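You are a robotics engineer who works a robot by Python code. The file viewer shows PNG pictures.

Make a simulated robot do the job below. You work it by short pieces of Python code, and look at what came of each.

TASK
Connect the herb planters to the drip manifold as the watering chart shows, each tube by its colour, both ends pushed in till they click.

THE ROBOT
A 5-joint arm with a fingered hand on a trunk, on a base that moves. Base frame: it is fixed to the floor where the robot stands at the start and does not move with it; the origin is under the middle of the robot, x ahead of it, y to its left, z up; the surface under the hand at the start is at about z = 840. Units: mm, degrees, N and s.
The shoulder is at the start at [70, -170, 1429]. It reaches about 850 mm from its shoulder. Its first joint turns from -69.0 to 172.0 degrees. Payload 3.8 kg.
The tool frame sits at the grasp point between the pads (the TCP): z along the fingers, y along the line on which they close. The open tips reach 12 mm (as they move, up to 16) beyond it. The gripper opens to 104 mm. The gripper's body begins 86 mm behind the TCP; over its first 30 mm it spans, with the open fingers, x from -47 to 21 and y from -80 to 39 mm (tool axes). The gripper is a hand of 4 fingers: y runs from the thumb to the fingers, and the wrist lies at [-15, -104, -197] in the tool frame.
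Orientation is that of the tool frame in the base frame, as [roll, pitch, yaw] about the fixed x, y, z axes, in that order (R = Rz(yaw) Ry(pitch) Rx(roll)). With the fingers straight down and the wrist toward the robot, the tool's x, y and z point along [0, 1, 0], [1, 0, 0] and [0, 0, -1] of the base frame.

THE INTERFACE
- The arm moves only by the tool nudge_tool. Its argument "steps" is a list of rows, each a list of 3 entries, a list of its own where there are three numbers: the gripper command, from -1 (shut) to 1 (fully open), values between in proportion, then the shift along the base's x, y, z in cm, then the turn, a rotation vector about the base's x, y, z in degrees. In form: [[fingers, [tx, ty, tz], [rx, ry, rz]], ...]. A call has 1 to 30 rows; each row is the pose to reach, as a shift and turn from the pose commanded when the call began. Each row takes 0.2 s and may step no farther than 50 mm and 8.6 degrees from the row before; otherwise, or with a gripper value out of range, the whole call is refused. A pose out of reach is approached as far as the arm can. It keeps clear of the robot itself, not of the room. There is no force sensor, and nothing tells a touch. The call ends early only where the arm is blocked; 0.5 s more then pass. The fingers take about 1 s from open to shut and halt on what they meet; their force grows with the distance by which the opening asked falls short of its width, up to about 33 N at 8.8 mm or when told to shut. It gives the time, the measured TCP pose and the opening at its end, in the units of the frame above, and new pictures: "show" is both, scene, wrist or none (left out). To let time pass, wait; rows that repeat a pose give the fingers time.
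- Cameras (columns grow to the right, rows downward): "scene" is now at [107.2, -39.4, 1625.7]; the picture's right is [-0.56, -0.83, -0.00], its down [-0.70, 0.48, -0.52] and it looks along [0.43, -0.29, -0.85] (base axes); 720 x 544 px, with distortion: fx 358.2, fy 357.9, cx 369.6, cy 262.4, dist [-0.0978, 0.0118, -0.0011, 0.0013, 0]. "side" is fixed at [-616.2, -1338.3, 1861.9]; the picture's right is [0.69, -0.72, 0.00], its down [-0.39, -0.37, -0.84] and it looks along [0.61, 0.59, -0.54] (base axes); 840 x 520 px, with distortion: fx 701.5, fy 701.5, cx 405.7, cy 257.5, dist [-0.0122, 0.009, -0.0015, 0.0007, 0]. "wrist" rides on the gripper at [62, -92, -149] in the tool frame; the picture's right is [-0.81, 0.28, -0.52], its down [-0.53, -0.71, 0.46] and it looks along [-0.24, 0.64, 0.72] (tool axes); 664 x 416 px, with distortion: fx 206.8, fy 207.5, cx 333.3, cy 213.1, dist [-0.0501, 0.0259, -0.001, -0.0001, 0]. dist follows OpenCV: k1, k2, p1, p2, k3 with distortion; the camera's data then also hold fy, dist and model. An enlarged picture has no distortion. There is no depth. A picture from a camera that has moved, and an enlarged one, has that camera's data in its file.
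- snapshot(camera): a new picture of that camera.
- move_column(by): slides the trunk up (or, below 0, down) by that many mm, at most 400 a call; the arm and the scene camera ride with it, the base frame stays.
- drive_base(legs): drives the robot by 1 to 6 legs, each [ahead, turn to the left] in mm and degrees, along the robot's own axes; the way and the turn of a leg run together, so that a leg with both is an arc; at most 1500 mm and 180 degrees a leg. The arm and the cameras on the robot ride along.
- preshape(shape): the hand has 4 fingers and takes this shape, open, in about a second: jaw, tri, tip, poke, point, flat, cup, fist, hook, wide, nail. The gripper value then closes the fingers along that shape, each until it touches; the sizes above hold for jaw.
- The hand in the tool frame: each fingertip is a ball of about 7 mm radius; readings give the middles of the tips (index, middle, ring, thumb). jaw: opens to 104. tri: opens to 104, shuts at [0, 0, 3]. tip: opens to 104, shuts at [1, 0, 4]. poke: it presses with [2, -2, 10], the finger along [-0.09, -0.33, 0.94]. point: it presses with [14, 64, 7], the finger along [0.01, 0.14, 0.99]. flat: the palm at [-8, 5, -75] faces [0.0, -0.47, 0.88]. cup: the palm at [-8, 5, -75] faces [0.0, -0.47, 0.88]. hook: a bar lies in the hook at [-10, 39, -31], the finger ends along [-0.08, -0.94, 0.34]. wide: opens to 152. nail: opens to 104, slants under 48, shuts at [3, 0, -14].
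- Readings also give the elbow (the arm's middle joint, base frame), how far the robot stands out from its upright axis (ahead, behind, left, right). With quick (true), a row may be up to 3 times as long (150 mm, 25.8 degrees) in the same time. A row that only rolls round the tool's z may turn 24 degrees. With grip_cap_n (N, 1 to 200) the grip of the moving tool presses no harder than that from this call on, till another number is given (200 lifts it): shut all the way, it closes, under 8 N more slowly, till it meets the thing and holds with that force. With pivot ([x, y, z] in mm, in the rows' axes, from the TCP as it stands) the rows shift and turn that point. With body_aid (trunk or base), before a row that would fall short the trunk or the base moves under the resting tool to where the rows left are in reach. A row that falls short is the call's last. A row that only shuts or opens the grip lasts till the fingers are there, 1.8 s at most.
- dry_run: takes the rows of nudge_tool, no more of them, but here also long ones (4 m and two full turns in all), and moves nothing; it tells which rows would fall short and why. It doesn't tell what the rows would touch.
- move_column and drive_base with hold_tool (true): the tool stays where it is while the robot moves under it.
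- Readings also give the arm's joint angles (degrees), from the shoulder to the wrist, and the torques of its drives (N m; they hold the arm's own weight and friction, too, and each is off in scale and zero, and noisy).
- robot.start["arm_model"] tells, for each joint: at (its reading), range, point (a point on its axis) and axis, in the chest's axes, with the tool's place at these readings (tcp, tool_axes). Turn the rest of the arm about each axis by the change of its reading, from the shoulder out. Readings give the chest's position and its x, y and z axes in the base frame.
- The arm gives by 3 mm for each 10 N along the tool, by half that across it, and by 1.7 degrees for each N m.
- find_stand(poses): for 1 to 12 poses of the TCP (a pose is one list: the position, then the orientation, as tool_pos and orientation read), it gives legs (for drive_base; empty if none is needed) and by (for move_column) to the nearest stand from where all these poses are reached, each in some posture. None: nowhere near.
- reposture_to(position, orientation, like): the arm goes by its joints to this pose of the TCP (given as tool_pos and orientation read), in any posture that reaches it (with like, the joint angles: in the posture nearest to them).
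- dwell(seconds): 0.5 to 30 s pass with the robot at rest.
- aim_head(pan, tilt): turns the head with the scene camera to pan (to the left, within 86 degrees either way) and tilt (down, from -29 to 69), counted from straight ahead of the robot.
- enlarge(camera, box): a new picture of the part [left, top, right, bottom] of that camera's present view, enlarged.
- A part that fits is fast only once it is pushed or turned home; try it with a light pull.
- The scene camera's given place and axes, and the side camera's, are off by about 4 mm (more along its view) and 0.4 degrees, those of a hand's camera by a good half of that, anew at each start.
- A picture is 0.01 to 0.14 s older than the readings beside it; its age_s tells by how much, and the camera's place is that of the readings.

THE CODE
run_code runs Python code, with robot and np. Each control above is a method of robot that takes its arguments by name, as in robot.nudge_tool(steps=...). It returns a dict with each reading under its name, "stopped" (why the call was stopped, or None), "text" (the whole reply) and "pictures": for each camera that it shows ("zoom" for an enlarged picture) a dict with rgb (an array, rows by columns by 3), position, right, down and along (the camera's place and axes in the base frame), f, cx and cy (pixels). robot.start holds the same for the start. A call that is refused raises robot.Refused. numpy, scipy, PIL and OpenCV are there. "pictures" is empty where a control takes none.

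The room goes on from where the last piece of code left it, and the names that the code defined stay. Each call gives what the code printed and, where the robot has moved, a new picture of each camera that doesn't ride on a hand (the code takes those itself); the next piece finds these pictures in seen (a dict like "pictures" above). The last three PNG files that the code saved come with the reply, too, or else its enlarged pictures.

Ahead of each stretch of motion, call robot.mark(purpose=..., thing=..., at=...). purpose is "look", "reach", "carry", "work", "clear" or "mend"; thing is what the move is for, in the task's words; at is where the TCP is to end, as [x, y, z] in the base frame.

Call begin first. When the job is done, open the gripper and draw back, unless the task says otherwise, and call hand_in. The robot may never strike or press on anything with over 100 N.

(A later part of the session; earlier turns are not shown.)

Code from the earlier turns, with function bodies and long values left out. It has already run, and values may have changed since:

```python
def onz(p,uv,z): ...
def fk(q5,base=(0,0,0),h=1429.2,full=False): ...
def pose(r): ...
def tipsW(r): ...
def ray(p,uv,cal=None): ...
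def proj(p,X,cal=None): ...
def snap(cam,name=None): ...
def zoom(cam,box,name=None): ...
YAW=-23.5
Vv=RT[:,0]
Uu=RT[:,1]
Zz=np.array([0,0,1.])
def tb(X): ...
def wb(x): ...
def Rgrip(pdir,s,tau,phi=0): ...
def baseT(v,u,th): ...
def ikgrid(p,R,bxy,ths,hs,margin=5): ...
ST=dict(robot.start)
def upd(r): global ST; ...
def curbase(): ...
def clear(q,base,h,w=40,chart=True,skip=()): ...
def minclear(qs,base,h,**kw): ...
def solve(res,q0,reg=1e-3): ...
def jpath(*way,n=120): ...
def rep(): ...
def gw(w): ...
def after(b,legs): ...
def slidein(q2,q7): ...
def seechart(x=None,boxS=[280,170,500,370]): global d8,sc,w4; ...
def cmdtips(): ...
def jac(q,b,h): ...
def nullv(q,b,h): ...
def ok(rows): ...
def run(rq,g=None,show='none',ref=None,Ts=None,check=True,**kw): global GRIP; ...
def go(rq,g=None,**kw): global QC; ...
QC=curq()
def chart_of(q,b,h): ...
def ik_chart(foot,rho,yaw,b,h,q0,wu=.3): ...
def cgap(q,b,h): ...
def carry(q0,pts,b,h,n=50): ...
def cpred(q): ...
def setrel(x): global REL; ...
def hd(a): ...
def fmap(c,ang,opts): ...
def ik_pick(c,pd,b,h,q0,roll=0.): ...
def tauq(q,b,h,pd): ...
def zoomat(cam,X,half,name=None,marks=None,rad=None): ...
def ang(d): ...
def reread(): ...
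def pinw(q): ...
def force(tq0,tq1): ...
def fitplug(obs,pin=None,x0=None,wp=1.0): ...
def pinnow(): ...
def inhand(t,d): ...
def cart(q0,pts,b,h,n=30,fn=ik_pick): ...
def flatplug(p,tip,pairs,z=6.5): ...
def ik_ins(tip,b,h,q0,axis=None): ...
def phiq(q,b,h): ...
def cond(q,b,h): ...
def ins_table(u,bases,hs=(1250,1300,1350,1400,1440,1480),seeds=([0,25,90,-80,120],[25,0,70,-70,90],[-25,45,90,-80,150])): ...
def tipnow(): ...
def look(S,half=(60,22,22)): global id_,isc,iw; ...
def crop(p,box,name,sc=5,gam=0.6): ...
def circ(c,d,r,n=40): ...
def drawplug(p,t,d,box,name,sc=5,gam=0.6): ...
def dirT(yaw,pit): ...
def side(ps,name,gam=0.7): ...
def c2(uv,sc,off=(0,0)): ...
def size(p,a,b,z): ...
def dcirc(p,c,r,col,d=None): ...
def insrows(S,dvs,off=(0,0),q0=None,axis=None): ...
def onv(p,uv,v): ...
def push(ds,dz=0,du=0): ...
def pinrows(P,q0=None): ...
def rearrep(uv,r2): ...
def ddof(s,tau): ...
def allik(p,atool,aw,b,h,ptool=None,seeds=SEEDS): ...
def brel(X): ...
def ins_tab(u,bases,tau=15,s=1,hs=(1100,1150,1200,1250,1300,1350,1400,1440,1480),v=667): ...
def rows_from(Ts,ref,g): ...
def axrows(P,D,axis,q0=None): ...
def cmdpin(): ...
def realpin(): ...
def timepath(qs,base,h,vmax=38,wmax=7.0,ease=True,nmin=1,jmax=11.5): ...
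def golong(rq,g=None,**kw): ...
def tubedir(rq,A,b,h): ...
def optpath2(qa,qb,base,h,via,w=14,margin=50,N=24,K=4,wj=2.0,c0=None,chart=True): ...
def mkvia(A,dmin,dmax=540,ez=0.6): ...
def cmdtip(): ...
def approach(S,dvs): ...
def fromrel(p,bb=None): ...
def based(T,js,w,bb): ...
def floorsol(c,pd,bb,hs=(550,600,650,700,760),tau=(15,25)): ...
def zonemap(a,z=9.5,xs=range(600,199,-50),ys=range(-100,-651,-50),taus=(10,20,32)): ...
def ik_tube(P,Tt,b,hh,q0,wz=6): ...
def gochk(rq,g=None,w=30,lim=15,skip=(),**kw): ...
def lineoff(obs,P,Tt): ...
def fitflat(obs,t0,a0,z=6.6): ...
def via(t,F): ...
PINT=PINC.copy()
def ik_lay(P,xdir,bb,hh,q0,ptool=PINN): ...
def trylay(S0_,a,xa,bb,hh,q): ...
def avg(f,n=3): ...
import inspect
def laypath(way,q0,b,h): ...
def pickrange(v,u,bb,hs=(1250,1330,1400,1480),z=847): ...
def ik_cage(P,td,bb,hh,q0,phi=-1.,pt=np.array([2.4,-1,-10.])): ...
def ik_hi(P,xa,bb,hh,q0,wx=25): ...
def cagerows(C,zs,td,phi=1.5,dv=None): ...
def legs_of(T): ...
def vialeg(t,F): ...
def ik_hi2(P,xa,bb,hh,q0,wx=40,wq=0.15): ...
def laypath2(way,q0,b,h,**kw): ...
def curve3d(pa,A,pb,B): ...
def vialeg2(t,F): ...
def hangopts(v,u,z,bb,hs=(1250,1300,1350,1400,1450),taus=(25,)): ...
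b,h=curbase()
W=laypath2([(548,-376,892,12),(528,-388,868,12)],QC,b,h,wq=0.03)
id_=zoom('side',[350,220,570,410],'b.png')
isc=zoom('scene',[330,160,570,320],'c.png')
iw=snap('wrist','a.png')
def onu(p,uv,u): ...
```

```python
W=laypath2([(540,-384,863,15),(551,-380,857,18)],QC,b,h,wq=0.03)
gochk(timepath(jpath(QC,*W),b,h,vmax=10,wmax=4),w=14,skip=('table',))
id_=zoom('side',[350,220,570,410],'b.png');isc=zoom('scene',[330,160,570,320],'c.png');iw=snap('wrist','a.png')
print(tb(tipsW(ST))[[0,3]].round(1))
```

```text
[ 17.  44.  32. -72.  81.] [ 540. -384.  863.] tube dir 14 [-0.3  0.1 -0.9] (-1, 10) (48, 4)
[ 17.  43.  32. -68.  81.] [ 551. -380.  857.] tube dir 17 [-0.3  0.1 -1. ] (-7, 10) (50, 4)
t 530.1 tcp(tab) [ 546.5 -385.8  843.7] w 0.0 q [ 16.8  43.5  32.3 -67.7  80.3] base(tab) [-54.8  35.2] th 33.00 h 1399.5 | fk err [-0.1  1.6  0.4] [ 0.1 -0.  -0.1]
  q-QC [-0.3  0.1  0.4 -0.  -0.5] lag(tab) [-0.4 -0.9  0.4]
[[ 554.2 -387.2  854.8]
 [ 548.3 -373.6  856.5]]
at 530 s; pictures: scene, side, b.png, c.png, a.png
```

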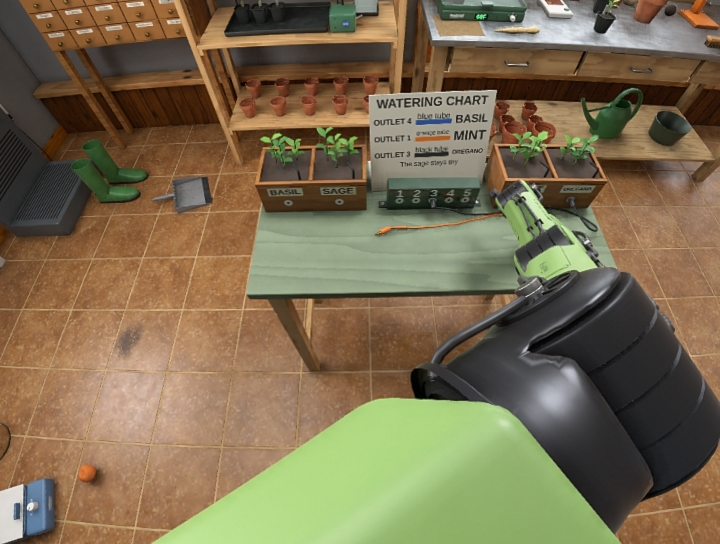

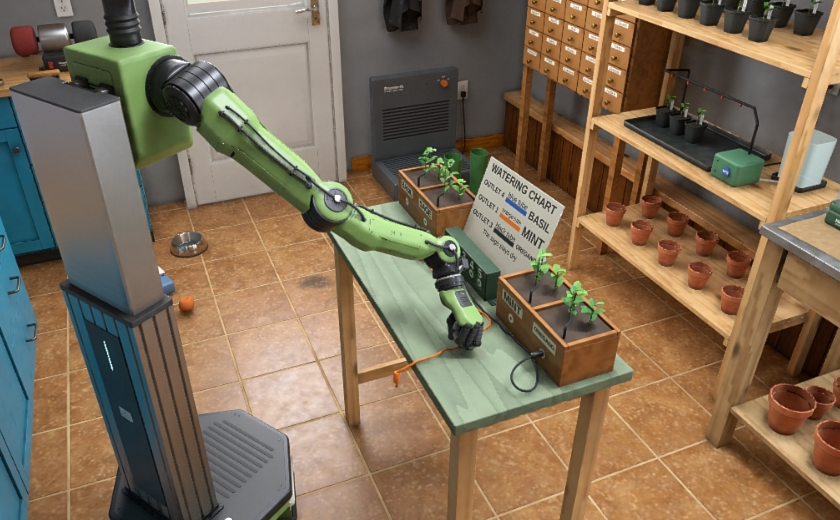

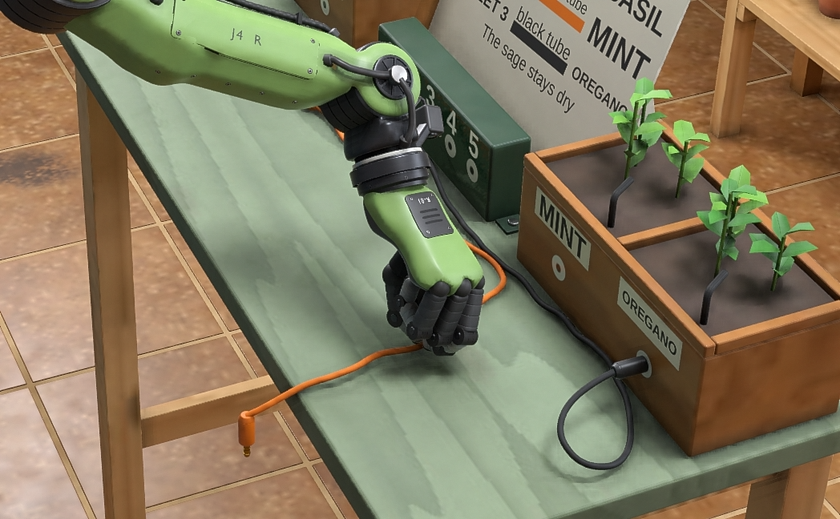

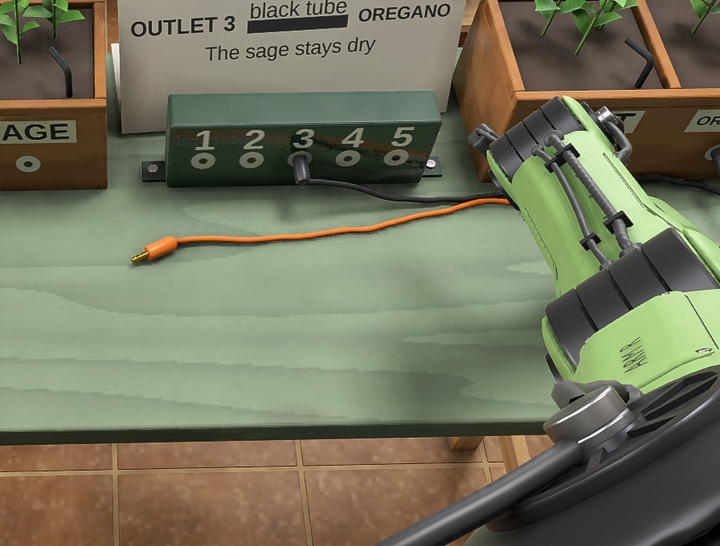

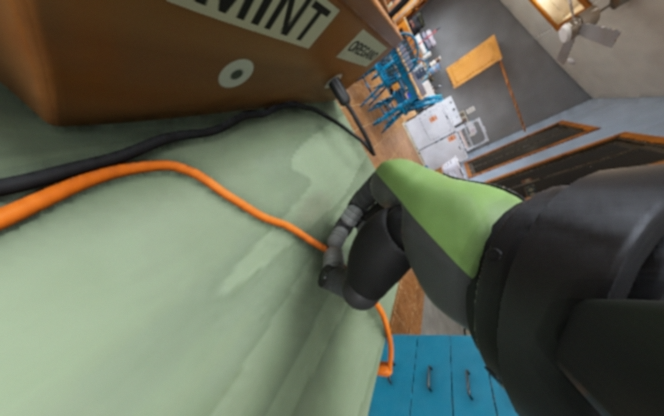

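```python
robot.mark(purpose='clear',thing='orange tube',at=wb([530,-378,910]).round().tolist())
W=laypath2([(551,-380,858,18),(551,-380,859,18),(551,-380,868,18),(548,-380,890,18),(538,-380,915,16)],QC,b,h,wq=0.1)
go(W,g=[gw(12),gw(20),gw(24),gw(26),gw(26)])
id_=zoom('side',[350,220,570,410],'b.png');isc=zoom('scene',[330,160,570,320],'c.png');iw=snap('wrist','a.png')
```

```text
[ 17.  43.  32. -68.  81.] [ 551. -380.  858.] tube dir 17 [-0.3  0.1 -1. ] (-6, 10) (50, 4)
[ 17.  44.  32. -68.  80.] [ 551. -380.  859.] tube dir 17 [-0.3  0.1 -1. ] (-5, 10) (49, 4)
[ 18.  44.  32. -71.  78.] [ 551. -380.  868.] tube dir 17 [-0.3  0.1 -0.9] (4, 10) (47, 4)
[ 19.  45.  34. -78.  75.] [ 548. -380.  890.] tube dir 16 [-0.4  0.  -0.9] (27, 10) (47, 4)
[ 19.  46.  38. -87.  73.] [ 538. -380.  915.] tube dir 14 [-0.5  0.1 -0.9] (53, 7) (52, 4)
t 532.0 tcp(tab) [ 530.3 -384.9  901.5] w 26.9 q [ 19.1  46.2  38.1 -86.6  72.2] base(tab) [-54.8  35. ] th 33.01 h 1399.5 | fk err [-0.3  1.4  1.2] [ 0.  -0.2  0. ]
  q-QC [-0.2 -0.   0.1 -0.  -0.5] lag(tab) [-1.   0.1 -0.5]
at 533 s; pictures: scene, side, b.png, c.png, a.png
```

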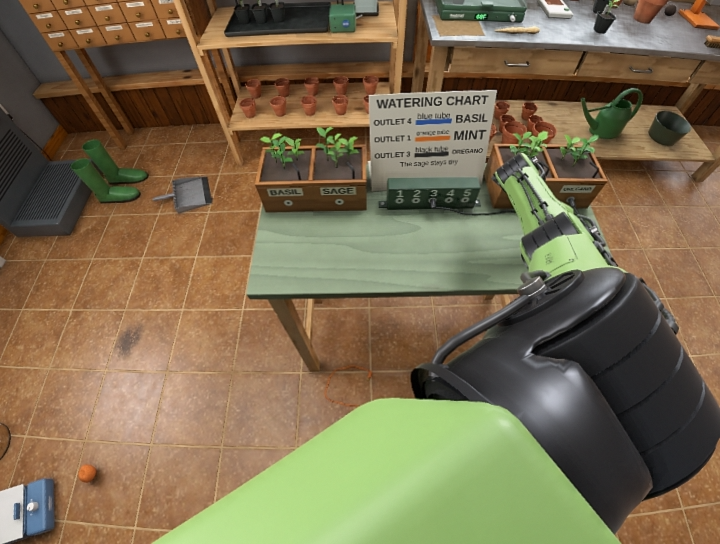

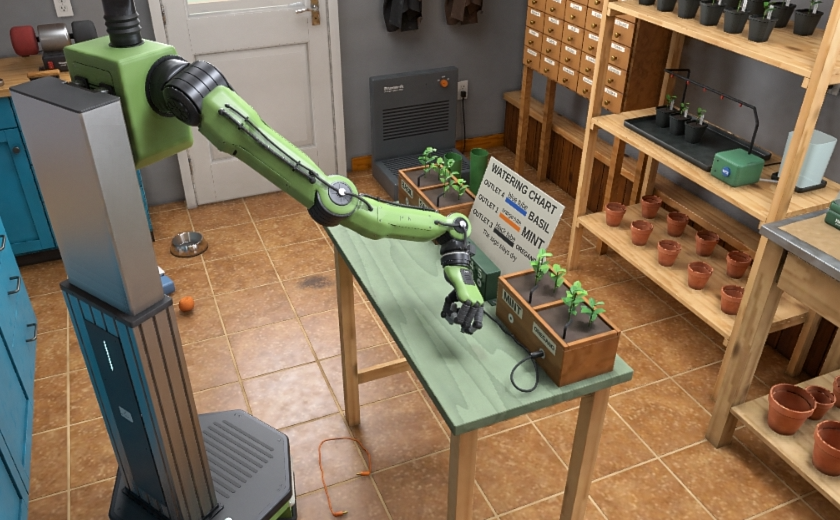

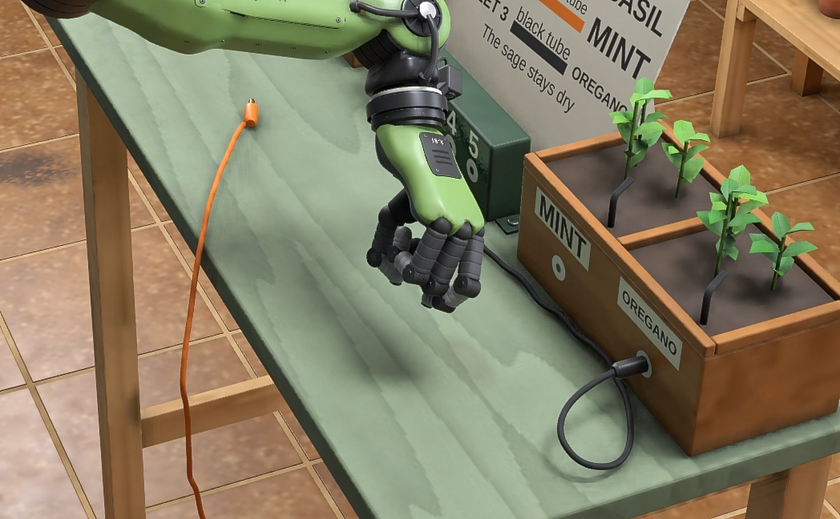

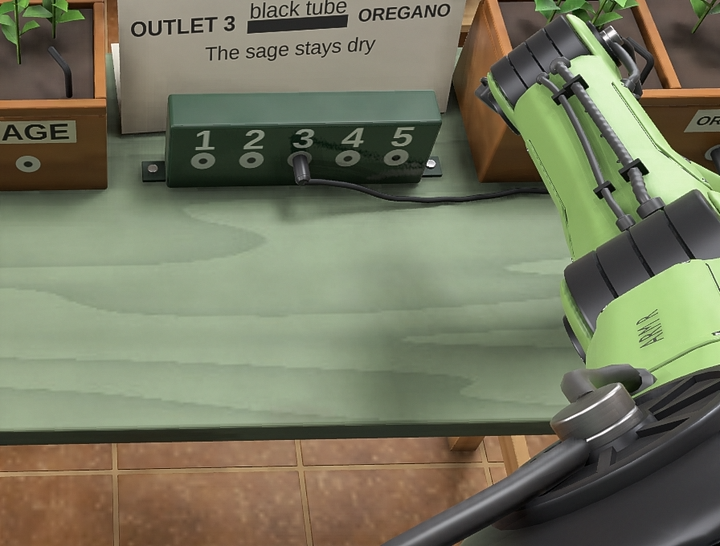

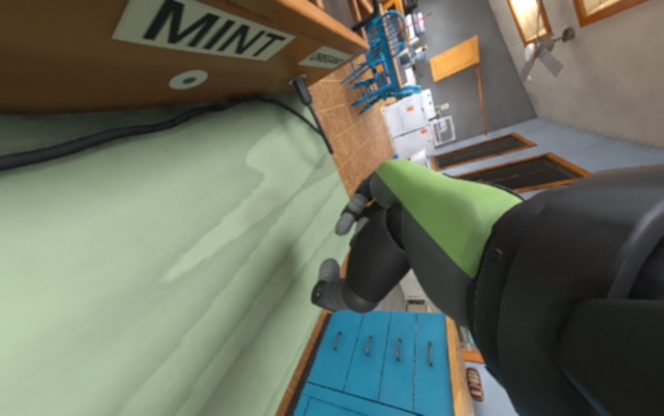

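```python
id_=zoom('side',[280,420,440,520],'b.png');isc=zoom('scene',[310,345,410,420],'c.png')
```

```text
at 533 s; pictures: b.png, c.png
```

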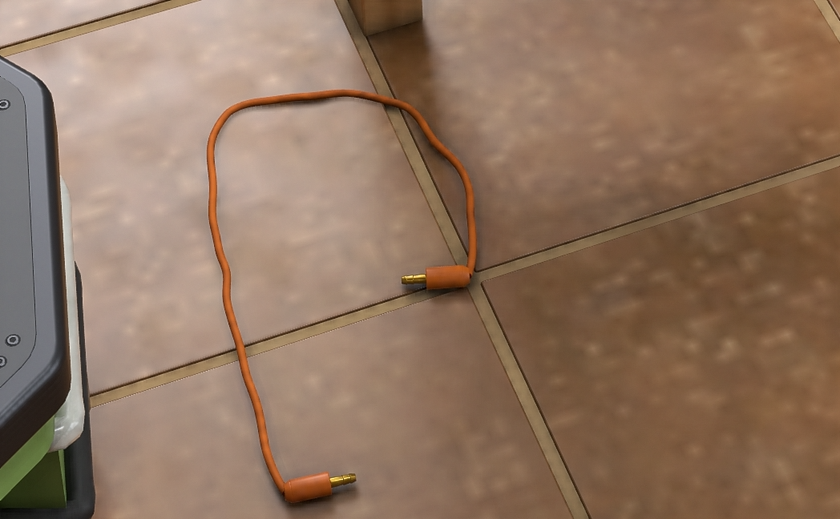

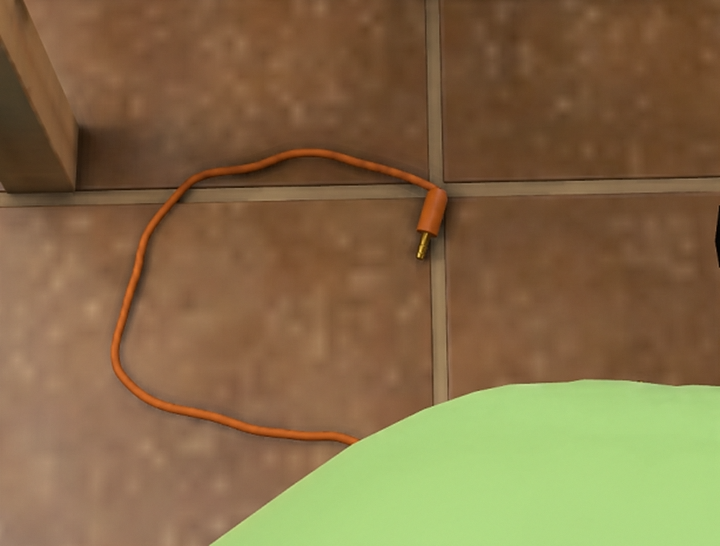

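```python
for n,a,c in (('near',(356,478),(284,492)),('far',(401,279),(471,276))):
    t,r=tb(onz(id_,a,6.6)),tb(onz(id_,c,6.6));print(n,t.round(),r.round(),np.linalg.norm(t-r).round(),'dir %.0f'%np.degrees(np.arctan2(*(t-r)[[1,0]])))
print('far by scene',tb(onz(isc,(421,259),6.6)).round(),tb(onz(isc,(437,188),6.6)).round())
print([tb(onz(id_,uv,3))[:2].round().tolist() for uv in [(272,470),(245,365),(225,270),(211,150),(235,105),(340,93),(410,110),(465,175),(472,260)]])
b,h=curbase();print('near plug base-rel',brel(onz(id_,(310,487),6.6)))
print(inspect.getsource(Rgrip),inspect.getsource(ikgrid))
```

```text
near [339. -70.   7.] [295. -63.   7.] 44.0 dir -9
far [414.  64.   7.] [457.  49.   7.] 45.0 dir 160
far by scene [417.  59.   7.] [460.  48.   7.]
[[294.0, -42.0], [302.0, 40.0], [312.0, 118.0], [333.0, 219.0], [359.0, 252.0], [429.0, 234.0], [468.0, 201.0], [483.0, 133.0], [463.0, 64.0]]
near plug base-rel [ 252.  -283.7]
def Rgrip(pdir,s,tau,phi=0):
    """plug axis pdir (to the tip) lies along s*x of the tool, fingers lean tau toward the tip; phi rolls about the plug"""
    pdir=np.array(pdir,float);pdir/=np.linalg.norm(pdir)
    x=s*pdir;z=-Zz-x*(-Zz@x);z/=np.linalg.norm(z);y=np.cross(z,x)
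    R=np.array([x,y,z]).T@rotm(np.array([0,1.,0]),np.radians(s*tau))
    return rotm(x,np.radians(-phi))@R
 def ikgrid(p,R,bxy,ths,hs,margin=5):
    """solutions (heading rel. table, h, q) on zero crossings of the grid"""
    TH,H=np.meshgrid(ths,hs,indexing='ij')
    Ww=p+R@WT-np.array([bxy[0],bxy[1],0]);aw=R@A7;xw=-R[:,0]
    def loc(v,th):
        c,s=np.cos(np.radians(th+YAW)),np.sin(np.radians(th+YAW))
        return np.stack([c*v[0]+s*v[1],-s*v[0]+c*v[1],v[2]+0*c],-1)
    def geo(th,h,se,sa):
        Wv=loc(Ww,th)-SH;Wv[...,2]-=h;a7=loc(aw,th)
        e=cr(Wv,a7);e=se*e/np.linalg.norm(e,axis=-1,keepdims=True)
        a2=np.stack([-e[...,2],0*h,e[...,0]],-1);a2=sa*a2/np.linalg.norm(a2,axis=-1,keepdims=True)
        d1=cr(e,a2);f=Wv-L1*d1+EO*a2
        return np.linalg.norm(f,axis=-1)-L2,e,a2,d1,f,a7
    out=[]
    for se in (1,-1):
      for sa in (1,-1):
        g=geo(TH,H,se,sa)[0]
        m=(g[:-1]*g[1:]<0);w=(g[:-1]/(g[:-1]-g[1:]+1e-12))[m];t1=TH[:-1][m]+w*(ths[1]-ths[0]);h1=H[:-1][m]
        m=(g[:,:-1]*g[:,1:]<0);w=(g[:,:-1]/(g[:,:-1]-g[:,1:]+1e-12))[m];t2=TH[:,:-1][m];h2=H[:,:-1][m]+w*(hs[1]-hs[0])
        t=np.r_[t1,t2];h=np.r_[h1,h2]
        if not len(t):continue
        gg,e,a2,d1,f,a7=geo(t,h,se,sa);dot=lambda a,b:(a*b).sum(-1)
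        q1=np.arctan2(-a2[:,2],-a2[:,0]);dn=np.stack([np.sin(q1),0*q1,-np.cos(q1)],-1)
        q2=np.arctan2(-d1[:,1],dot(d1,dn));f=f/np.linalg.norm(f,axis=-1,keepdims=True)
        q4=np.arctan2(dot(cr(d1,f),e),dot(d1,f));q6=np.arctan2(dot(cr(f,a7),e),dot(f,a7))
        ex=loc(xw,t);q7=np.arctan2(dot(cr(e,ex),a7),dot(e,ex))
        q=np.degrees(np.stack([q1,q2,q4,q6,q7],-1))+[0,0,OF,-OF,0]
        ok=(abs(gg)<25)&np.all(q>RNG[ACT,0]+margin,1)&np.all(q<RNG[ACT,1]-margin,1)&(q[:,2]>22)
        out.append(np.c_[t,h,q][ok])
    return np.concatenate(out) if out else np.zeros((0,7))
at 533 s; pictures: none, as the robot has not moved
```

```python
PINC=PINT.copy()
tipN=onz(id_,(356,478),6.6);rearN=onz(id_,(284,492),6.6);pdN=(tipN-rearN)/np.linalg.norm(tipN-rearN)
cN=tipN-pdN*33.5;cN[2]=8
for tau in (30,38):
  R=Rgrip(pdN,1,tau,0);p=cN-R@PINC;print('tau',tau)
  for bv in (-180,-130,-80):
    for bu in (150,220,290,360,430):
        bxy=wb([bv,bu,0])[:2]
        S=ikgrid(p,R,bxy,np.arange(-20,100,2.),np.arange(550,760,10.));o=[]
        for r in S:
            bq=baseT(bv,bu,r[0]);T,js=fk(r[2:],bq,r[1],True);bc=based(T,js,26,bq)[0].min()
            if bc>22 and (r[3]>2 or r[2]>10) and r[2]>-58 and r[6]<165:o.append((r[0],r[1],bc,r[2:]))
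        if o:
            o.sort(key=lambda x:x[0]);print('  ',bv,bu,' | '.join('th%.0f h%.0f bc%.0f %s'%(a,c,d,e.round().astype(int)) for a,c,d,e in (o[0],o[-1])))
```

```text
tau 30
   -180 150 th75 h690 bc27 [ -37   27   61  -62 -167] | th80 h720 bc24 [ -32   24   44  -52 -165]
   -180 220 th72 h683 bc41 [ -40   29   56  -54 -167] | th82 h720 bc22 [ -29   23   23  -34 -164]
   -180 290 th72 h680 bc50 [ -41   29   44  -41 -167] | th78 h695 bc33 [ -35   25   24  -29 -165]
   -180 360 th29 h550 bc90 [-34  50  89 -69 163] | th30 h554 bc92 [-35  50  88 -68 164]
   -180 430 th22 h550 bc92 [-26  50  79 -60 151] | th32 h590 bc113 [-33  49  68 -51 164]
   -130 220 th57 h570 bc25 [ -56   40  100  -80 -167] | th68 h610 bc23 [ -57   33   88  -70 -161]
   -130 290 th84 h646 bc58 [ -57   22   57  -43 -152] | th93 h680 bc32 [ -44   15   24  -25 -151]
   -130 360 th96 h614 bc63 [ -56   13   29  -18 -146] | th96 h614 bc63 [ -56   13   29  -18 -146]
tau 38
   -180 150 th65 h550 bc23 [ -53   41  101  -88 -158] | th72 h581 bc24 [ -53   36   92  -82 -155]
   -180 220 th84 h618 bc35 [ -58   28   71  -59 -146] | th96 h670 bc26 [ -46   18   39  -41 -144]
at 533 s; pictures: none, as the robot has not moved
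```

```python
for u in (-31,-365):
    print('socket',u)
    ins_tab(u,[(25,200,20),(25,280,20),(-20,250,15),(40,200,35)],tau=35,hs=(1200,1300,1400))
```

```text
socket -31
(25, 200, 20) tau 35
   h1200 phi -12 q [  14   35  108 -103  122] cond 0.24  tab 28 pl (7, 7)
   h1300 phi -17 q [  8  31  96 -85 128] cond 0.27  tab 27 pl (7, 7)
   h1400 phi -22 q [  7  27  79 -66 129] cond 0.3  tab 26 pl (7, 7)
(25, 280, 20) tau 35
   h1200 phi -2 q [  9  44 105 -97 122] cond 0.3  tab 31 pl (7, 7)
   h1300 phi -9 q [  4  39  92 -80 127] cond 0.28  tab 30 pl (7, 7)
   h1400 phi -15 q [  5  33  74 -61 128] cond 0.28  tab 28 pl (7, 7)
(-20, 250, 15) tau 35
   h1200 phi -14 q [ 25  32  92 -93 113] cond 0.23  tab 28 pl (7, 7)
   h1300 phi -18 q [ 20  28  80 -77 118] cond 0.24  tab 27 pl (7, 7)
   h1400 phi -22 q [ 21  25  60 -57 119] cond 0.3  tab 26 pl (7, 7)
(40, 200, 35) tau 35
   h1200 phi 7 q [  -8   55  114 -111  141] cond 0.37  tab 28 pl (7, 7)
   h1300 phi -2 q [-12  48 103 -92 148] cond 0.38  tab 31 pl (7, 7)
   h1400 phi -12 q [-12  41  87 -71 151] cond 0.35  tab 29 pl (7, 7)
socket -365
(25, 200, 20) tau 35
   h1200 phi 19 q [ -9  67  77 -64 130] cond 0.43  tab 26 pl (7, 7)
   h1300 phi 8 q [  1  55  59 -49 125] cond 0.36  tab 28 pl (7, 7)
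(25, 280, 20) tau 35
   h1200 phi 21 q [ -4  67  59 -49 125] cond 0.42  tab 25 pl (7, 7)
   h1300 phi 10 q [ 16  55  31 -29 112] cond 0.91  tab 28 pl (7, 7)
(-20, 250, 15) tau 35
   h1200 phi 10 q [ 27  54  49 -49 100] cond 0.49  tab 28 pl (7, 7)
(40, 200, 35) tau 35
   h1300 phi 19 q [-37  68  63 -52 162] cond 0.48  tab 26 pl (7, 7)
   h1400 phi 4 q [ -8  53  28 -23 142] cond 0.95  tab 29 pl (7, 7)
at 533 s; pictures: none, as the robot has not moved
```

```python
for tau in (14,21):
  R=Rgrip(pdN,1,tau,0);p=cN-R@PINC;print('tau',tau)
  for bv in (-170,-130,-90,-55):
    for bu in (150,220,290,360):
        bxy=wb([bv,bu,0])[:2]
        S=ikgrid(p,R,bxy,np.arange(-20,100,2.),np.arange(550,760,10.));o=[]
        for r in S:
            bq=baseT(bv,bu,r[0]);T,js=fk(r[2:],bq,r[1],True);bc=based(T,js,26,bq)[0].min()
            if bc>22 and (r[3]>2 or r[2]>10) and r[2]>-58 and abs(r[6])<165:o.append((r[0],r[1],bc,r[2:]))
        if o:
            o.sort(key=lambda x:x[0]);print('  ',bv,bu,' | '.join('th%.0f h%.0f bc%.0f %s'%(a,c,d,e.round().astype(int)) for a,c,d,e in (o[0],o[len(o)//2],o[-1])))
```

```text
tau 14
   -170 150 th50 h680 bc22 [-20  29  69 -77 157] | th54 h719 bc33 [-17  27  55 -67 159] | th58 h750 bc43 [-12  25  37 -56 161]
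   -170 220 th34 h595 bc22 [-20  35  89 -88 144] | th43 h680 bc41 [-19  31  66 -71 152] | th54 h750 bc60 [ -9  28  26 -45 156]
   -170 290 th23 h560 bc23 [-15  38  91 -88 133] | th34 h656 bc56 [-17  35  67 -69 143] | th48 h736 bc78 [ -8  31  22 -39 150]
   -170 360 th16 h550 bc25 [ -9  39  85 -83 124] | th26 h640 bc66 [-12  37  63 -64 133] | th38 h711 bc96 [ -6  34  27 -40 140]
   -130 220 th40 h640 bc22 [-28  33  84 -80 154] | th48 h700 bc37 [-26  29  65 -67 159] | th56 h750 bc46 [-20  26  41 -51 162]
   -130 290 th22 h550 bc24 [-21  38  99 -91 136] | th35 h660 bc49 [-25  34  73 -69 149] | th52 h750 bc65 [-15  28  24 -37 156]
   -130 360 th14 h550 bc29 [-15  39  92 -84 127] | th27 h650 bc68 [-20  37  68 -64 139] | th42 h728 bc86 [-13  32  26 -36 147]
   -90 290 th25 h570 bc22 [-30  39 101 -87 144] | th40 h670 bc46 [-33  33  75 -67 156] | th55 h750 bc51 [-25  26  35 -41 164]
   -90 360 th13 h550 bc35 [-22  40  98 -84 130] | th30 h660 bc66 [-28  37  71 -62 146] | th48 h740 bc72 [-19  29  23 -30 155]
   -55 290 th30 h593 bc22 [-40  38 100 -82 154] | th38 h637 bc31 [-42  35  89 -72 160] | th46 h678 bc34 [-41  31  75 -63 165]
   -55 360 th13 h550 bc33 [-28  42 102 -83 134] | th32 h658 bc64 [-36  37  76 -61 153] | th54 h741 bc56 [-27  26  26 -28 164]
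tau 21
   -170 220 th35 h550 bc26 [-27  40 101 -92 154] | th41 h600 bc35 [-30  37  90 -83 160] | th47 h640 bc42 [-30  35  79 -74 164]
   -170 290 th27 h550 bc43 [-24  42  95 -85 146] | th38 h629 bc62 [-28  39  77 -69 157] | th50 h695 bc72 [-27  34  52 -52 165]
   -170 360 th19 h550 bc48 [-18  43  88 -77 137] | th33 h640 bc84 [-23  40  65 -59 150] | th50 h708 bc93 [-17  34  23 -31 160]
   -130 220 th41 h580 bc23 [-37  38 100 -87 165] | th41 h580 bc23 [-37  38 100 -87 165] | th41 h580 bc23 [-37  38 100 -87 165]
   -130 290 th28 h550 bc39 [-32  43 101 -85 153] | th34 h591 bc48 [-35  41  93 -77 159] | th41 h630 bc56 [-37  38  82 -69 165]
   -130 360 th19 h550 bc56 [-25  44  94 -78 142] | th31 h620 bc77 [-32  42  78 -64 155] | th44 h676 bc84 [-34  37  57 -49 165]
   -90 290 th30 h550 bc31 [-42  44 106 -84 161] | th32 h560 bc35 [-43  44 104 -82 163] | th34 h570 bc38 [-44  43 102 -80 165]
   -90 360 th20 h550 bc55 [-34  46 100 -77 149] | th26 h582 bc67 [-39  45  93 -71 156] | th34 h614 bc75 [-43  43  84 -63 164]
   -55 290 th75 h670 bc28 [ -56   21   65  -47 -165] | th82 h700 bc29 [ -50   16   47  -37 -163] | th86 h723 bc23 [ -40   13   25  -25 -163]
   -55 360 th22 h550 bc55 [-44  49 104 -76 158] | th76 h658 bc72 [ -58   21   52  -33 -164] | th83 h680 bc50 [ -47   15   27  -19 -163]
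at 533 s; pictures: none, as the robot has not moved
```

```python
b,h=curbase();bt=baseT(-145,300,29)
def ik_pin(c,pd,bb,hh,q0,phi=0.):
    def res(q):
        T=fk(q,bb,hh);y=T[:3,1];return np.r_[T[:3,3]+T[:3,:3]@PINC-c,150*(y[2]-np.sin(np.radians(phi))),200*(y@pd)]
    return solve(res,np.array(q0,float))
def tauof(q,bb,hh,pd):T=fk(q,bb,hh);return np.degrees(np.arctan2(pd@T[:3,2],pd@T[:3,0]))
for hh in (555,575,600):
    for dz,dv in ((0,0),(45,-10)):
        q,e=ik_pin(cN+Zz*dz+Vv*dv,pdN,bt,hh,[-33,42,97,-81,155]);T,js=fk(q,bt,hh,True)
        print(hh,dz,q.round(),'e %.1f'%e,'tau %.0f'%tauof(q,bt,hh,pdN),'bc',based(T,js,26,bt)[0].min().round(),'table down',min(clear(q,bt,x,w=26)['table'] for x in np.arange(hh,1401,20)))
qpre,e=ik_pin(cN+Zz*45-Vv*10,pdN,bt,565,[-33,42,97,-81,155])
d=np.array([-145+54.8,300-35]);a1=np.degrees(np.arctan2(d[1],d[0]))-33;L=np.linalg.norm(d)
legs=[[0,round(a1,1)],[round(L),0],[0,round(29-33-a1,1)]];print(legs)
def sweep(b0,legs,q,h,w=26,n=16):
    o={};bb=b0
    for dl,al in legs:
        for t in np.linspace(0,1,n):
            for k,v in clear(q,after(bb,[[dl*t,al*t]]),h,w=w).items():
                if k not in o or v[0]<o[k][0]:o[k]=v
        bb=after(bb,[[dl,al]])
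    return o,(tb([bb[0],bb[1],0])[:2].round(),round(bb[2]-YAW,1))
print(sweep(b,legs,qpre,h));print(tb(fk(qpre,b,h)[:3,3]),ST['stands out'])
```

```text
555 0 [-32.  44.  98. -81. 155.] e 0.0 tau 23 bc 50.0 table down (90, 4)
555 45 [-41.  51. 109. -85. 167.] e 0.0 tau 29 bc 50.0 table down (115, 4)
575 0 [-29.  42.  93. -80. 151.] e 0.0 tau 21 bc 47.0 table down (82, 4)
575 45 [-38.  48. 105. -83. 162.] e 0.0 tau 26 bc 54.0 table down (108, 4)
600 0 [-25.  39.  87. -78. 146.] e 0.0 tau 17 bc 45.0 table down (73, 4)
600 45 [-34.  44.  99. -82. 156.] e 0.0 tau 23 bc 61.0 table down (99, 4)
[[0, np.float64(75.8)], [280, 0], [0, np.float64(-79.8)]]
({'table': (41, 10), 'plR': (216, 6), 'plL': (146, 6), 'man': (147, 7), 'plantsR': (244, 6), 'plantsL': (173, 6), 'legR': (193, 7), 'legL': (71, 10), 'barR': (682, 7), 'barL': (651, 10), 'chart': (232, 7)}, (array([-145.,  300.]), np.float64(29.0)))
[ 408.1 -298.8  890.5] [440.0, 272.0, 309.0, 736.0]
at 533 s; pictures: none, as the robot has not moved
```

```python
robot.mark(purpose='mend',thing='orange tube: pinch its plug on the floor',at=(cN+Zz*4).round().tolist())
upd(robot.preshape(shape='tip'));GRIP=1.0;rep()
qs=optpath2(QC,qpre,b,h,None,w=60,margin=45);print(minclear(qs,b,h,w=60)['table'])
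rq=timepath(qs,b,h);print(len(rq))
gochk(rq,g=np.maximum(np.linspace(0.6,-1.0,len(rq)),gw(27)),w=40)
upd(robot.drive_base(legs=[[0,75.8],[280,0],[0,-79.8]]));rep()
```

```text
t 534.1 tcp(tab) [ 530.3 -384.8  901.4] w 99.2 q [ 19.1  46.2  38.1 -86.6  72.2] base(tab) [-54.9  35.1] th 33.01 h 1399.5 | fk err [-0.4  1.4  1.3] [-0.  0. -0.]
(44, 10)
12
t 537.0 tcp(tab) [ 407.9 -299.6  888. ] w 26.2 q [-39.5  49.2 106.7 -84.4 164. ] base(tab) [-55.1  35. ] th 33.01 h 1399.5 | fk err [-0.7  0.2  2. ] [-0.1  0.1 -0.1]
  q-QC [ 0.1 -0.1 -0.1 -0.2 -0.7] lag(tab) [-0.6 -1.  -0.5]
t 545.7 tcp(tab) [298.2 -58.  890.7] w 27.5 q [-39.4  49.2 106.8 -84.6 163.9] base(tab) [-149.7  297.6] th 30.36 h 1399.0 | fk err [-0.9  0.8 -0.6] [-0.  0.  0.]
at 546 s; pictures: scene, side
```

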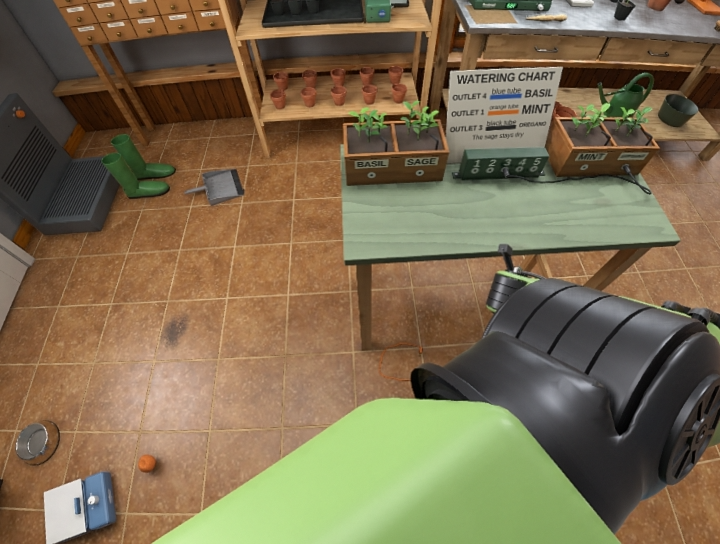

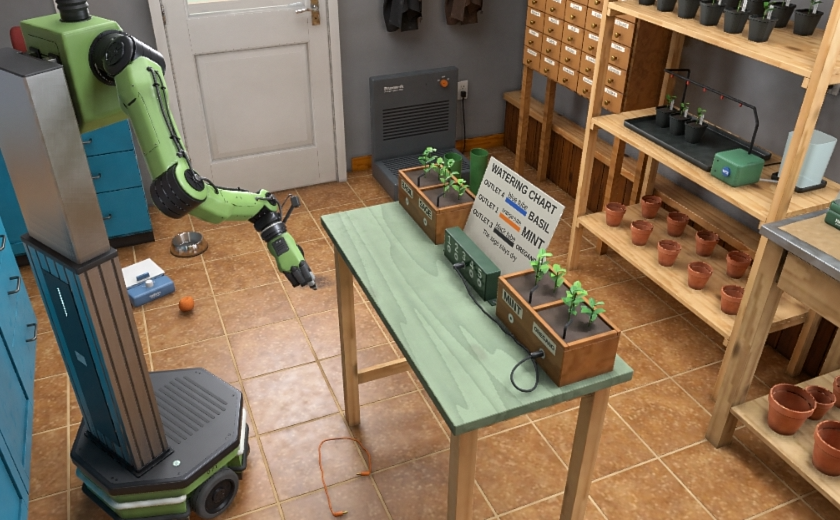

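```python
b,h=curbase()
for hh in (555,575,599):
    q,e=ik_pin(cN,pdN,b,hh,[-33,42,97,-81,155]);T,js=fk(q,b,hh,True)
    print(hh,q.round(),'e %.1f'%e,'tau %.0f'%tauof(q,b,hh,pdN),'bc',based(T,js,26,b)[0].min().round())
print(min(clear(QC,b,x,w=26)['table'] for x in np.arange(560,1401,20)),based(*fk(QC,b,565,True),26,b)[0].min())
upd(robot.move_column(by=-400));upd(robot.move_column(by=-400));rep()
iw=snap('wrist','a.png');id_=zoom('side',[260,420,420,520],'b.png')
```

```text
555 [-34.  45.  98. -81. 158.] e 0.0 tau 24 bc 53.0
575 [-30.  42.  93. -79. 154.] e 0.0 tau 22 bc 50.0
599 [-26.  39.  87. -77. 149.] e 0.0 tau 18 bc 48.0
(110, 4) 52.02030404951252
t 555.5 tcp(tab) [297.4 -56.4  90.8] w 27.5 q [-39.4  49.1 106.8 -84.5 163.9] base(tab) [-149.1  298. ] th 30.42 h 600.2 | fk err [ 0.3  0.1 -0.1] [-0.  -0.2  0.2]
at 556 s; pictures: scene, side, a.png, b.png
```

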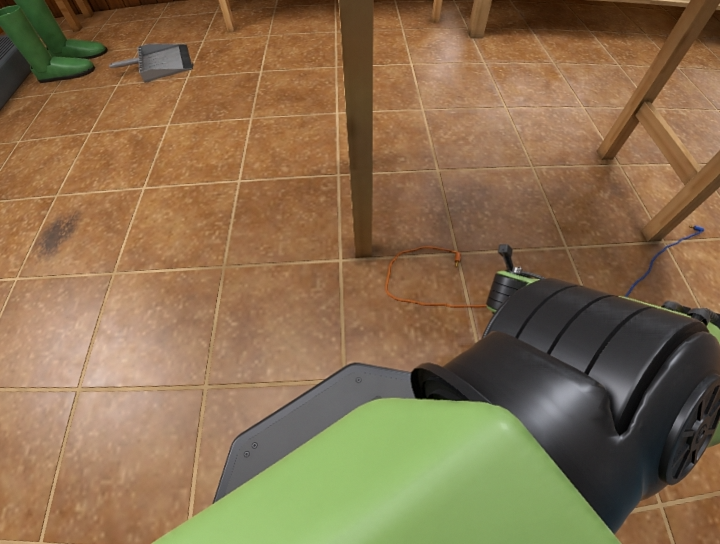

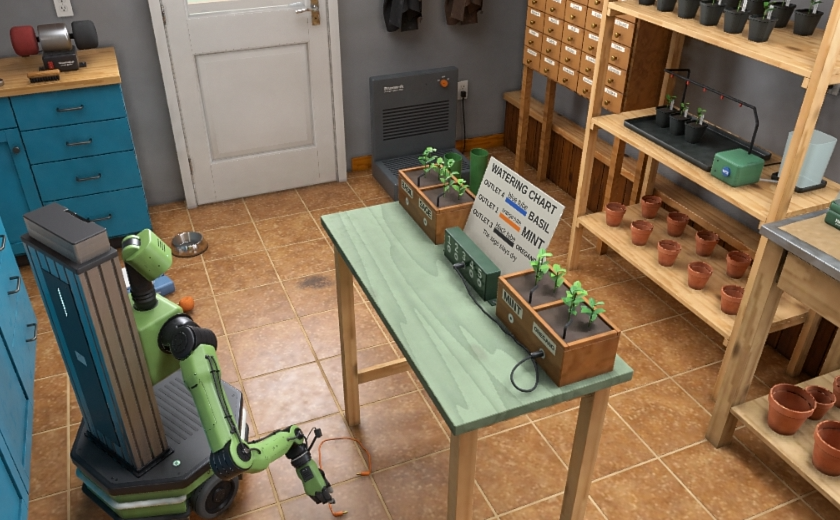

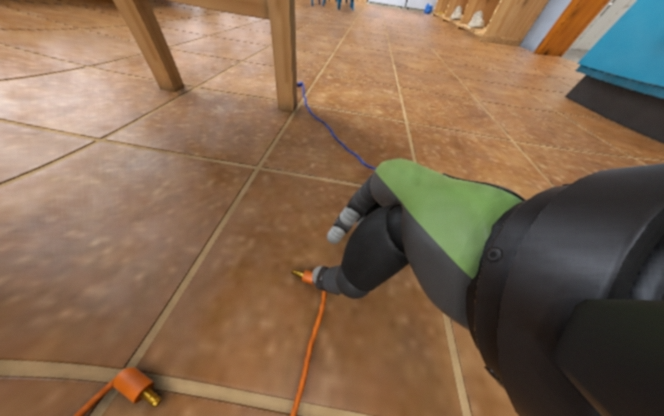

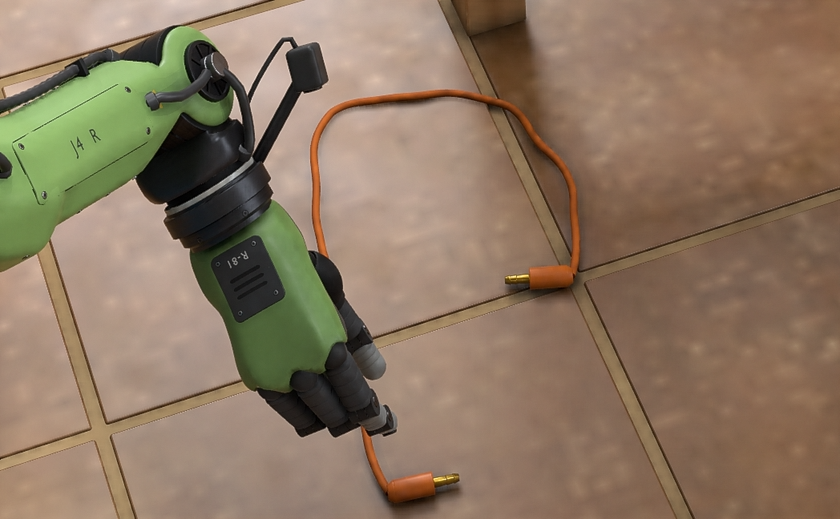

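```python
upd(robot.move_column(by=-42));rep()
iw=zoomat('wrist',cN+pdN*10,55,'a.png');id_=zoomat('side',cN+Zz*15,24,'b.png')
print(proj(iw,[tipN,rearN]).round(),proj(id_,[tipN,rearN]).round())
```

```text
t 556.6 tcp(tab) [296.9 -58.3  49.2] w 27.5 q [-39.3  49.  106.5 -84.3 163.7] base(tab) [-149.6  296.1] th 30.42 h 559.2 | fk err [ 0.1 -0.6 -0.6] [ 0.  -0.1  0.2]
[[213. 164.]
 [446. 245.]] [[583. 371.]
 [368. 412.]]
at 557 s; pictures: scene, side, a.png, b.png
```

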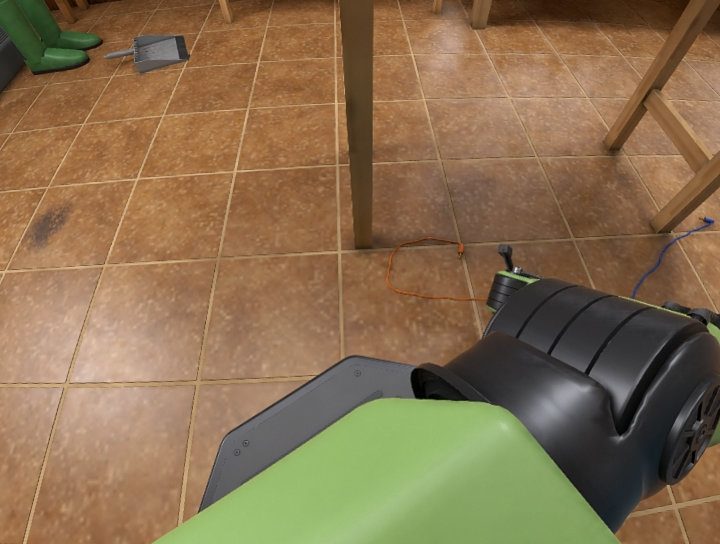

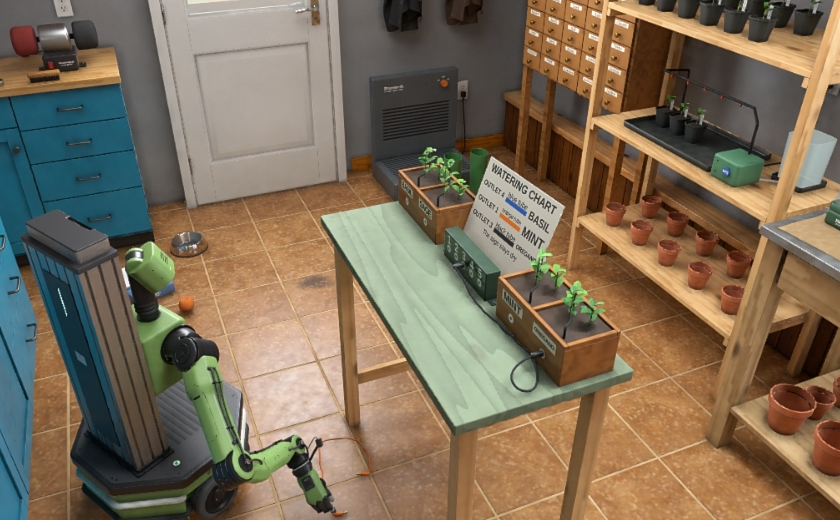

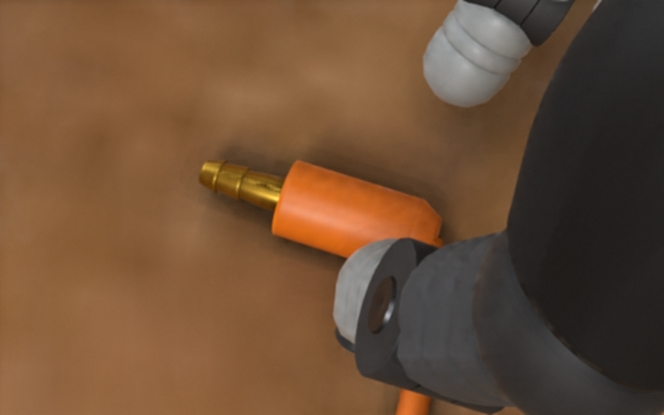

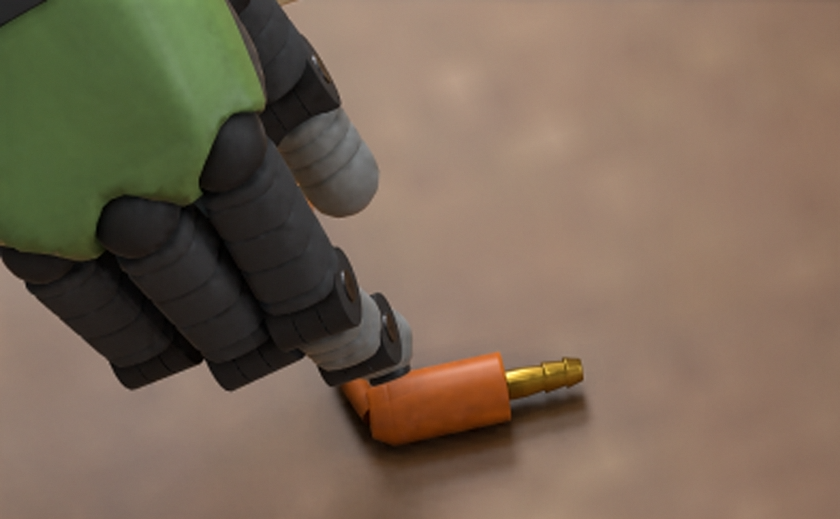

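```python
ow=[(iw,'tip',(201,173)),(iw,'front',(286,198)),(iw,'side',(300,160)),(iw,'side',(424,199)),(iw,'side',(273,234)),(iw,'side',(345,257))]
os_=[(id_,'tip',(583,370)),(id_,'front',(506,386)),(id_,'side',(498,352)),(id_,'side',(508,421)),(id_,'side',(395,445))]
t,d,e=fitflat(ow,tipN,pdN);print('wrist',tb(t).round(1),ang(d),e)
t2,d2,e=fitflat(os_,tipN,pdN);print('side',tb(t2).round(1),ang(d2),e)
t3,d3,e=fitplug(ow+os_,None,(t,d));print('both',tb(t3).round(1),ang(d3),d3[2],e)
b,h=curbase();lag=pose(ST)[:3,3]-fk(QC,b,h)[:3,3];print('lag',tb(lag),ST['fingertips'])
```

```text
wrist [340.5 -68.3   6.6] -7.000635019520395 0.12048445310818444
side [339.1 -70.    6.6] -8.148036940388112 0.07490172490676693
both [340.  -68.9   5.3] -7.216401207182711 -0.009999371643417555 0.3537397815168018
lag [-0.9 -0.  -1. ] [[0.2, 19.8, 4.2], [-8.8, -4.0, -48.0], [-25.0, -7.3, -54.7], [-0.8, -21.1, 3.2]]
at 557 s; pictures: none, as the robot has not moved
```

```python
pd=dirT(-7.3,0);tp=wb([340.3,-68.5,6.6]);cP=tp-pd*32.5
def pickrows(c,pd,zs,phi=-0.5,offs=None):
    b,h=curbase();q=QC;qs=[]
    for i,z in enumerate(zs):
        p=np.array([c[0],c[1],z])-lag+(0 if offs is None else offs[i]);q,e=ik_pin(p,pd,b,h,q,phi);assert e<0.3,e;qs.append(q)
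    return np.array(qs)
cur=cmdpin()+lag;o=(cur-cP)*[1,1,0]
rq=pickrows(cP,pd,(38,27,18,13,11.5),offs=[o*.6,o*.2,o*0,o*0,o*0]);print(rq.round(1))
go(rq,g=gw(22));tq0=ST['joint torques'];print(tb(tipsW(ST))[[0,3]].round(1),tq0,'pinch-target',tb(pinnow()-cP).round(1))
iw=zoomat('wrist',cP+pd*10,50,'a.png');id_=zoomat('side',cP+Zz*10,20,'b.png')
```

```text
[[-38.9  48.8 104.7 -81.7 163.5]
 [-37.   47.3 101.7 -80.3 161. ]
 [-35.4  46.1  99.4 -79.3 158.9]
 [-34.6  45.4  98.3 -79.  157.8]
 [-34.3  45.2  97.9 -78.8 157.4]]
t 558.4 tcp(tab) [305.5 -64.4  13.9] w 21.0 q [-34.1  45.   97.6 -79.  156.7] base(tab) [-149.6  296.1] th 30.42 h 559.2 | fk err [-0.2 -1.2  0.2] [-0.1 -0.  -0. ]
  q-QC [ 0.2 -0.2 -0.3 -0.2 -0.7] lag(tab) [-0.9 -0.5 -1.5]
[[304.6 -82.8  10.2]
 [308.5 -46.   11.7]] [-0.5, 11.72, 0.11, 2.06, 0.09, -0.4, 0.08] pinch-target [-1.5 -0.1  4.3]
at 558 s; pictures: scene, side, a.png, b.png
```

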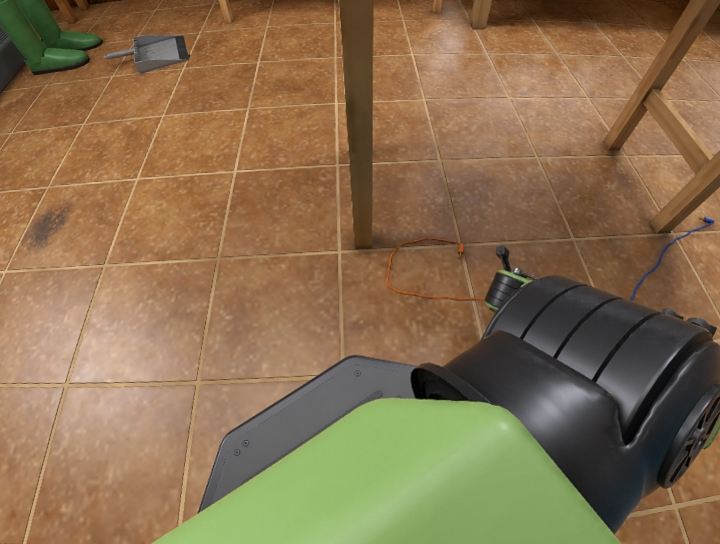

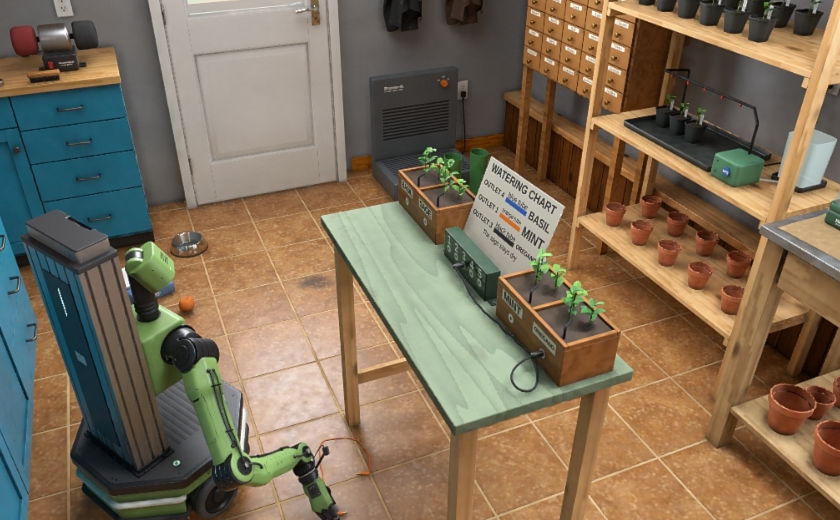

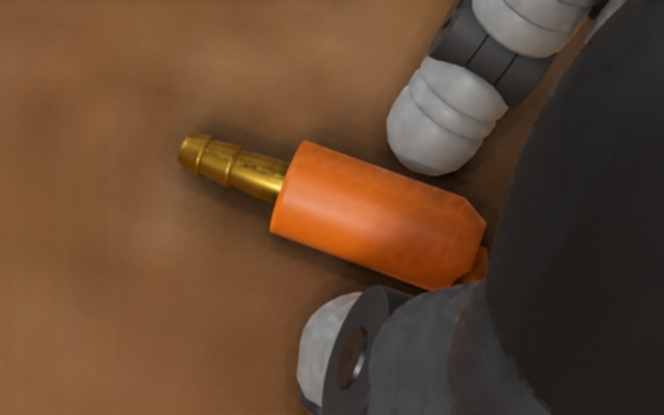

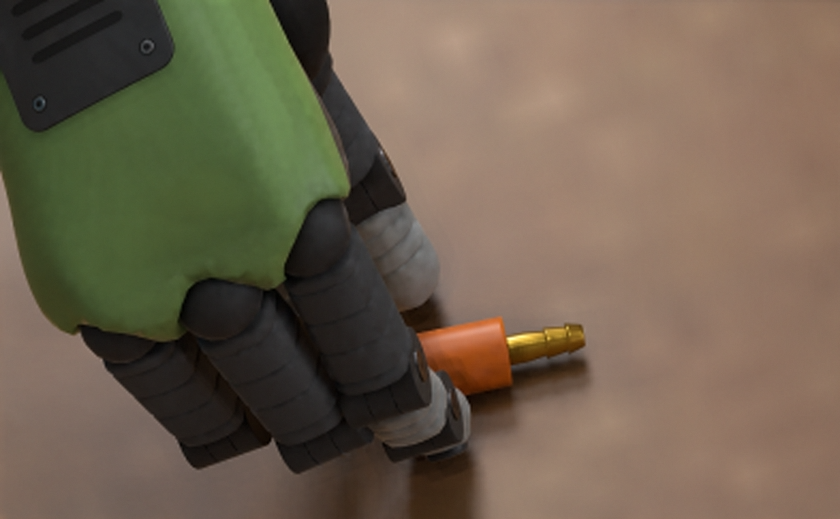

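```python
rq=pickrows(cP+pd*1.2,pd,(9.6,8.5),phi=0.)
go(rq,g=gw(17));print(tb(tipsW(ST))[[0,3]].round(1),ST['joint torques'],'F',tb(force(tq0,ST['joint torques'])).round(1),'pinch-target',tb(pinnow()-cP).round(1),ST['fingertips'])
iw=zoomat('wrist',cP+pd*10,50,'a.png');id_=zoomat('side',cP+Zz*10,20,'b.png')
```

```text
t 559.3 tcp(tab) [305.9 -62.3  11. ] w 20.1 q [-33.   44.3  97.  -79.6 155. ] base(tab) [-149.9  296.3] th 30.44 h 559.3 | fk err [ 0.4 -0.6  0.6] [0. 0. 0.]
  q-QC [ 0.2 -0.3  0.1 -0.3 -0.8] lag(tab) [-1.2  2.2 -1.1]
[[305.9 -72.1   9.2]
 [309.8 -48.5   9.6]] [-1.44, 9.99, -0.08, 0.15, 0.07, -0.82, -0.11] F [0.9 2.7 5.2] pinch-target [-0.2  4.1  2.8] [[0.4, 9.7, 2.1], [-9.2, -4.5, -50.7], [-24.9, -6.4, -59.2], [1.5, -14.2, 2.1]]
at 559 s; pictures: scene, side, a.png, b.png
```

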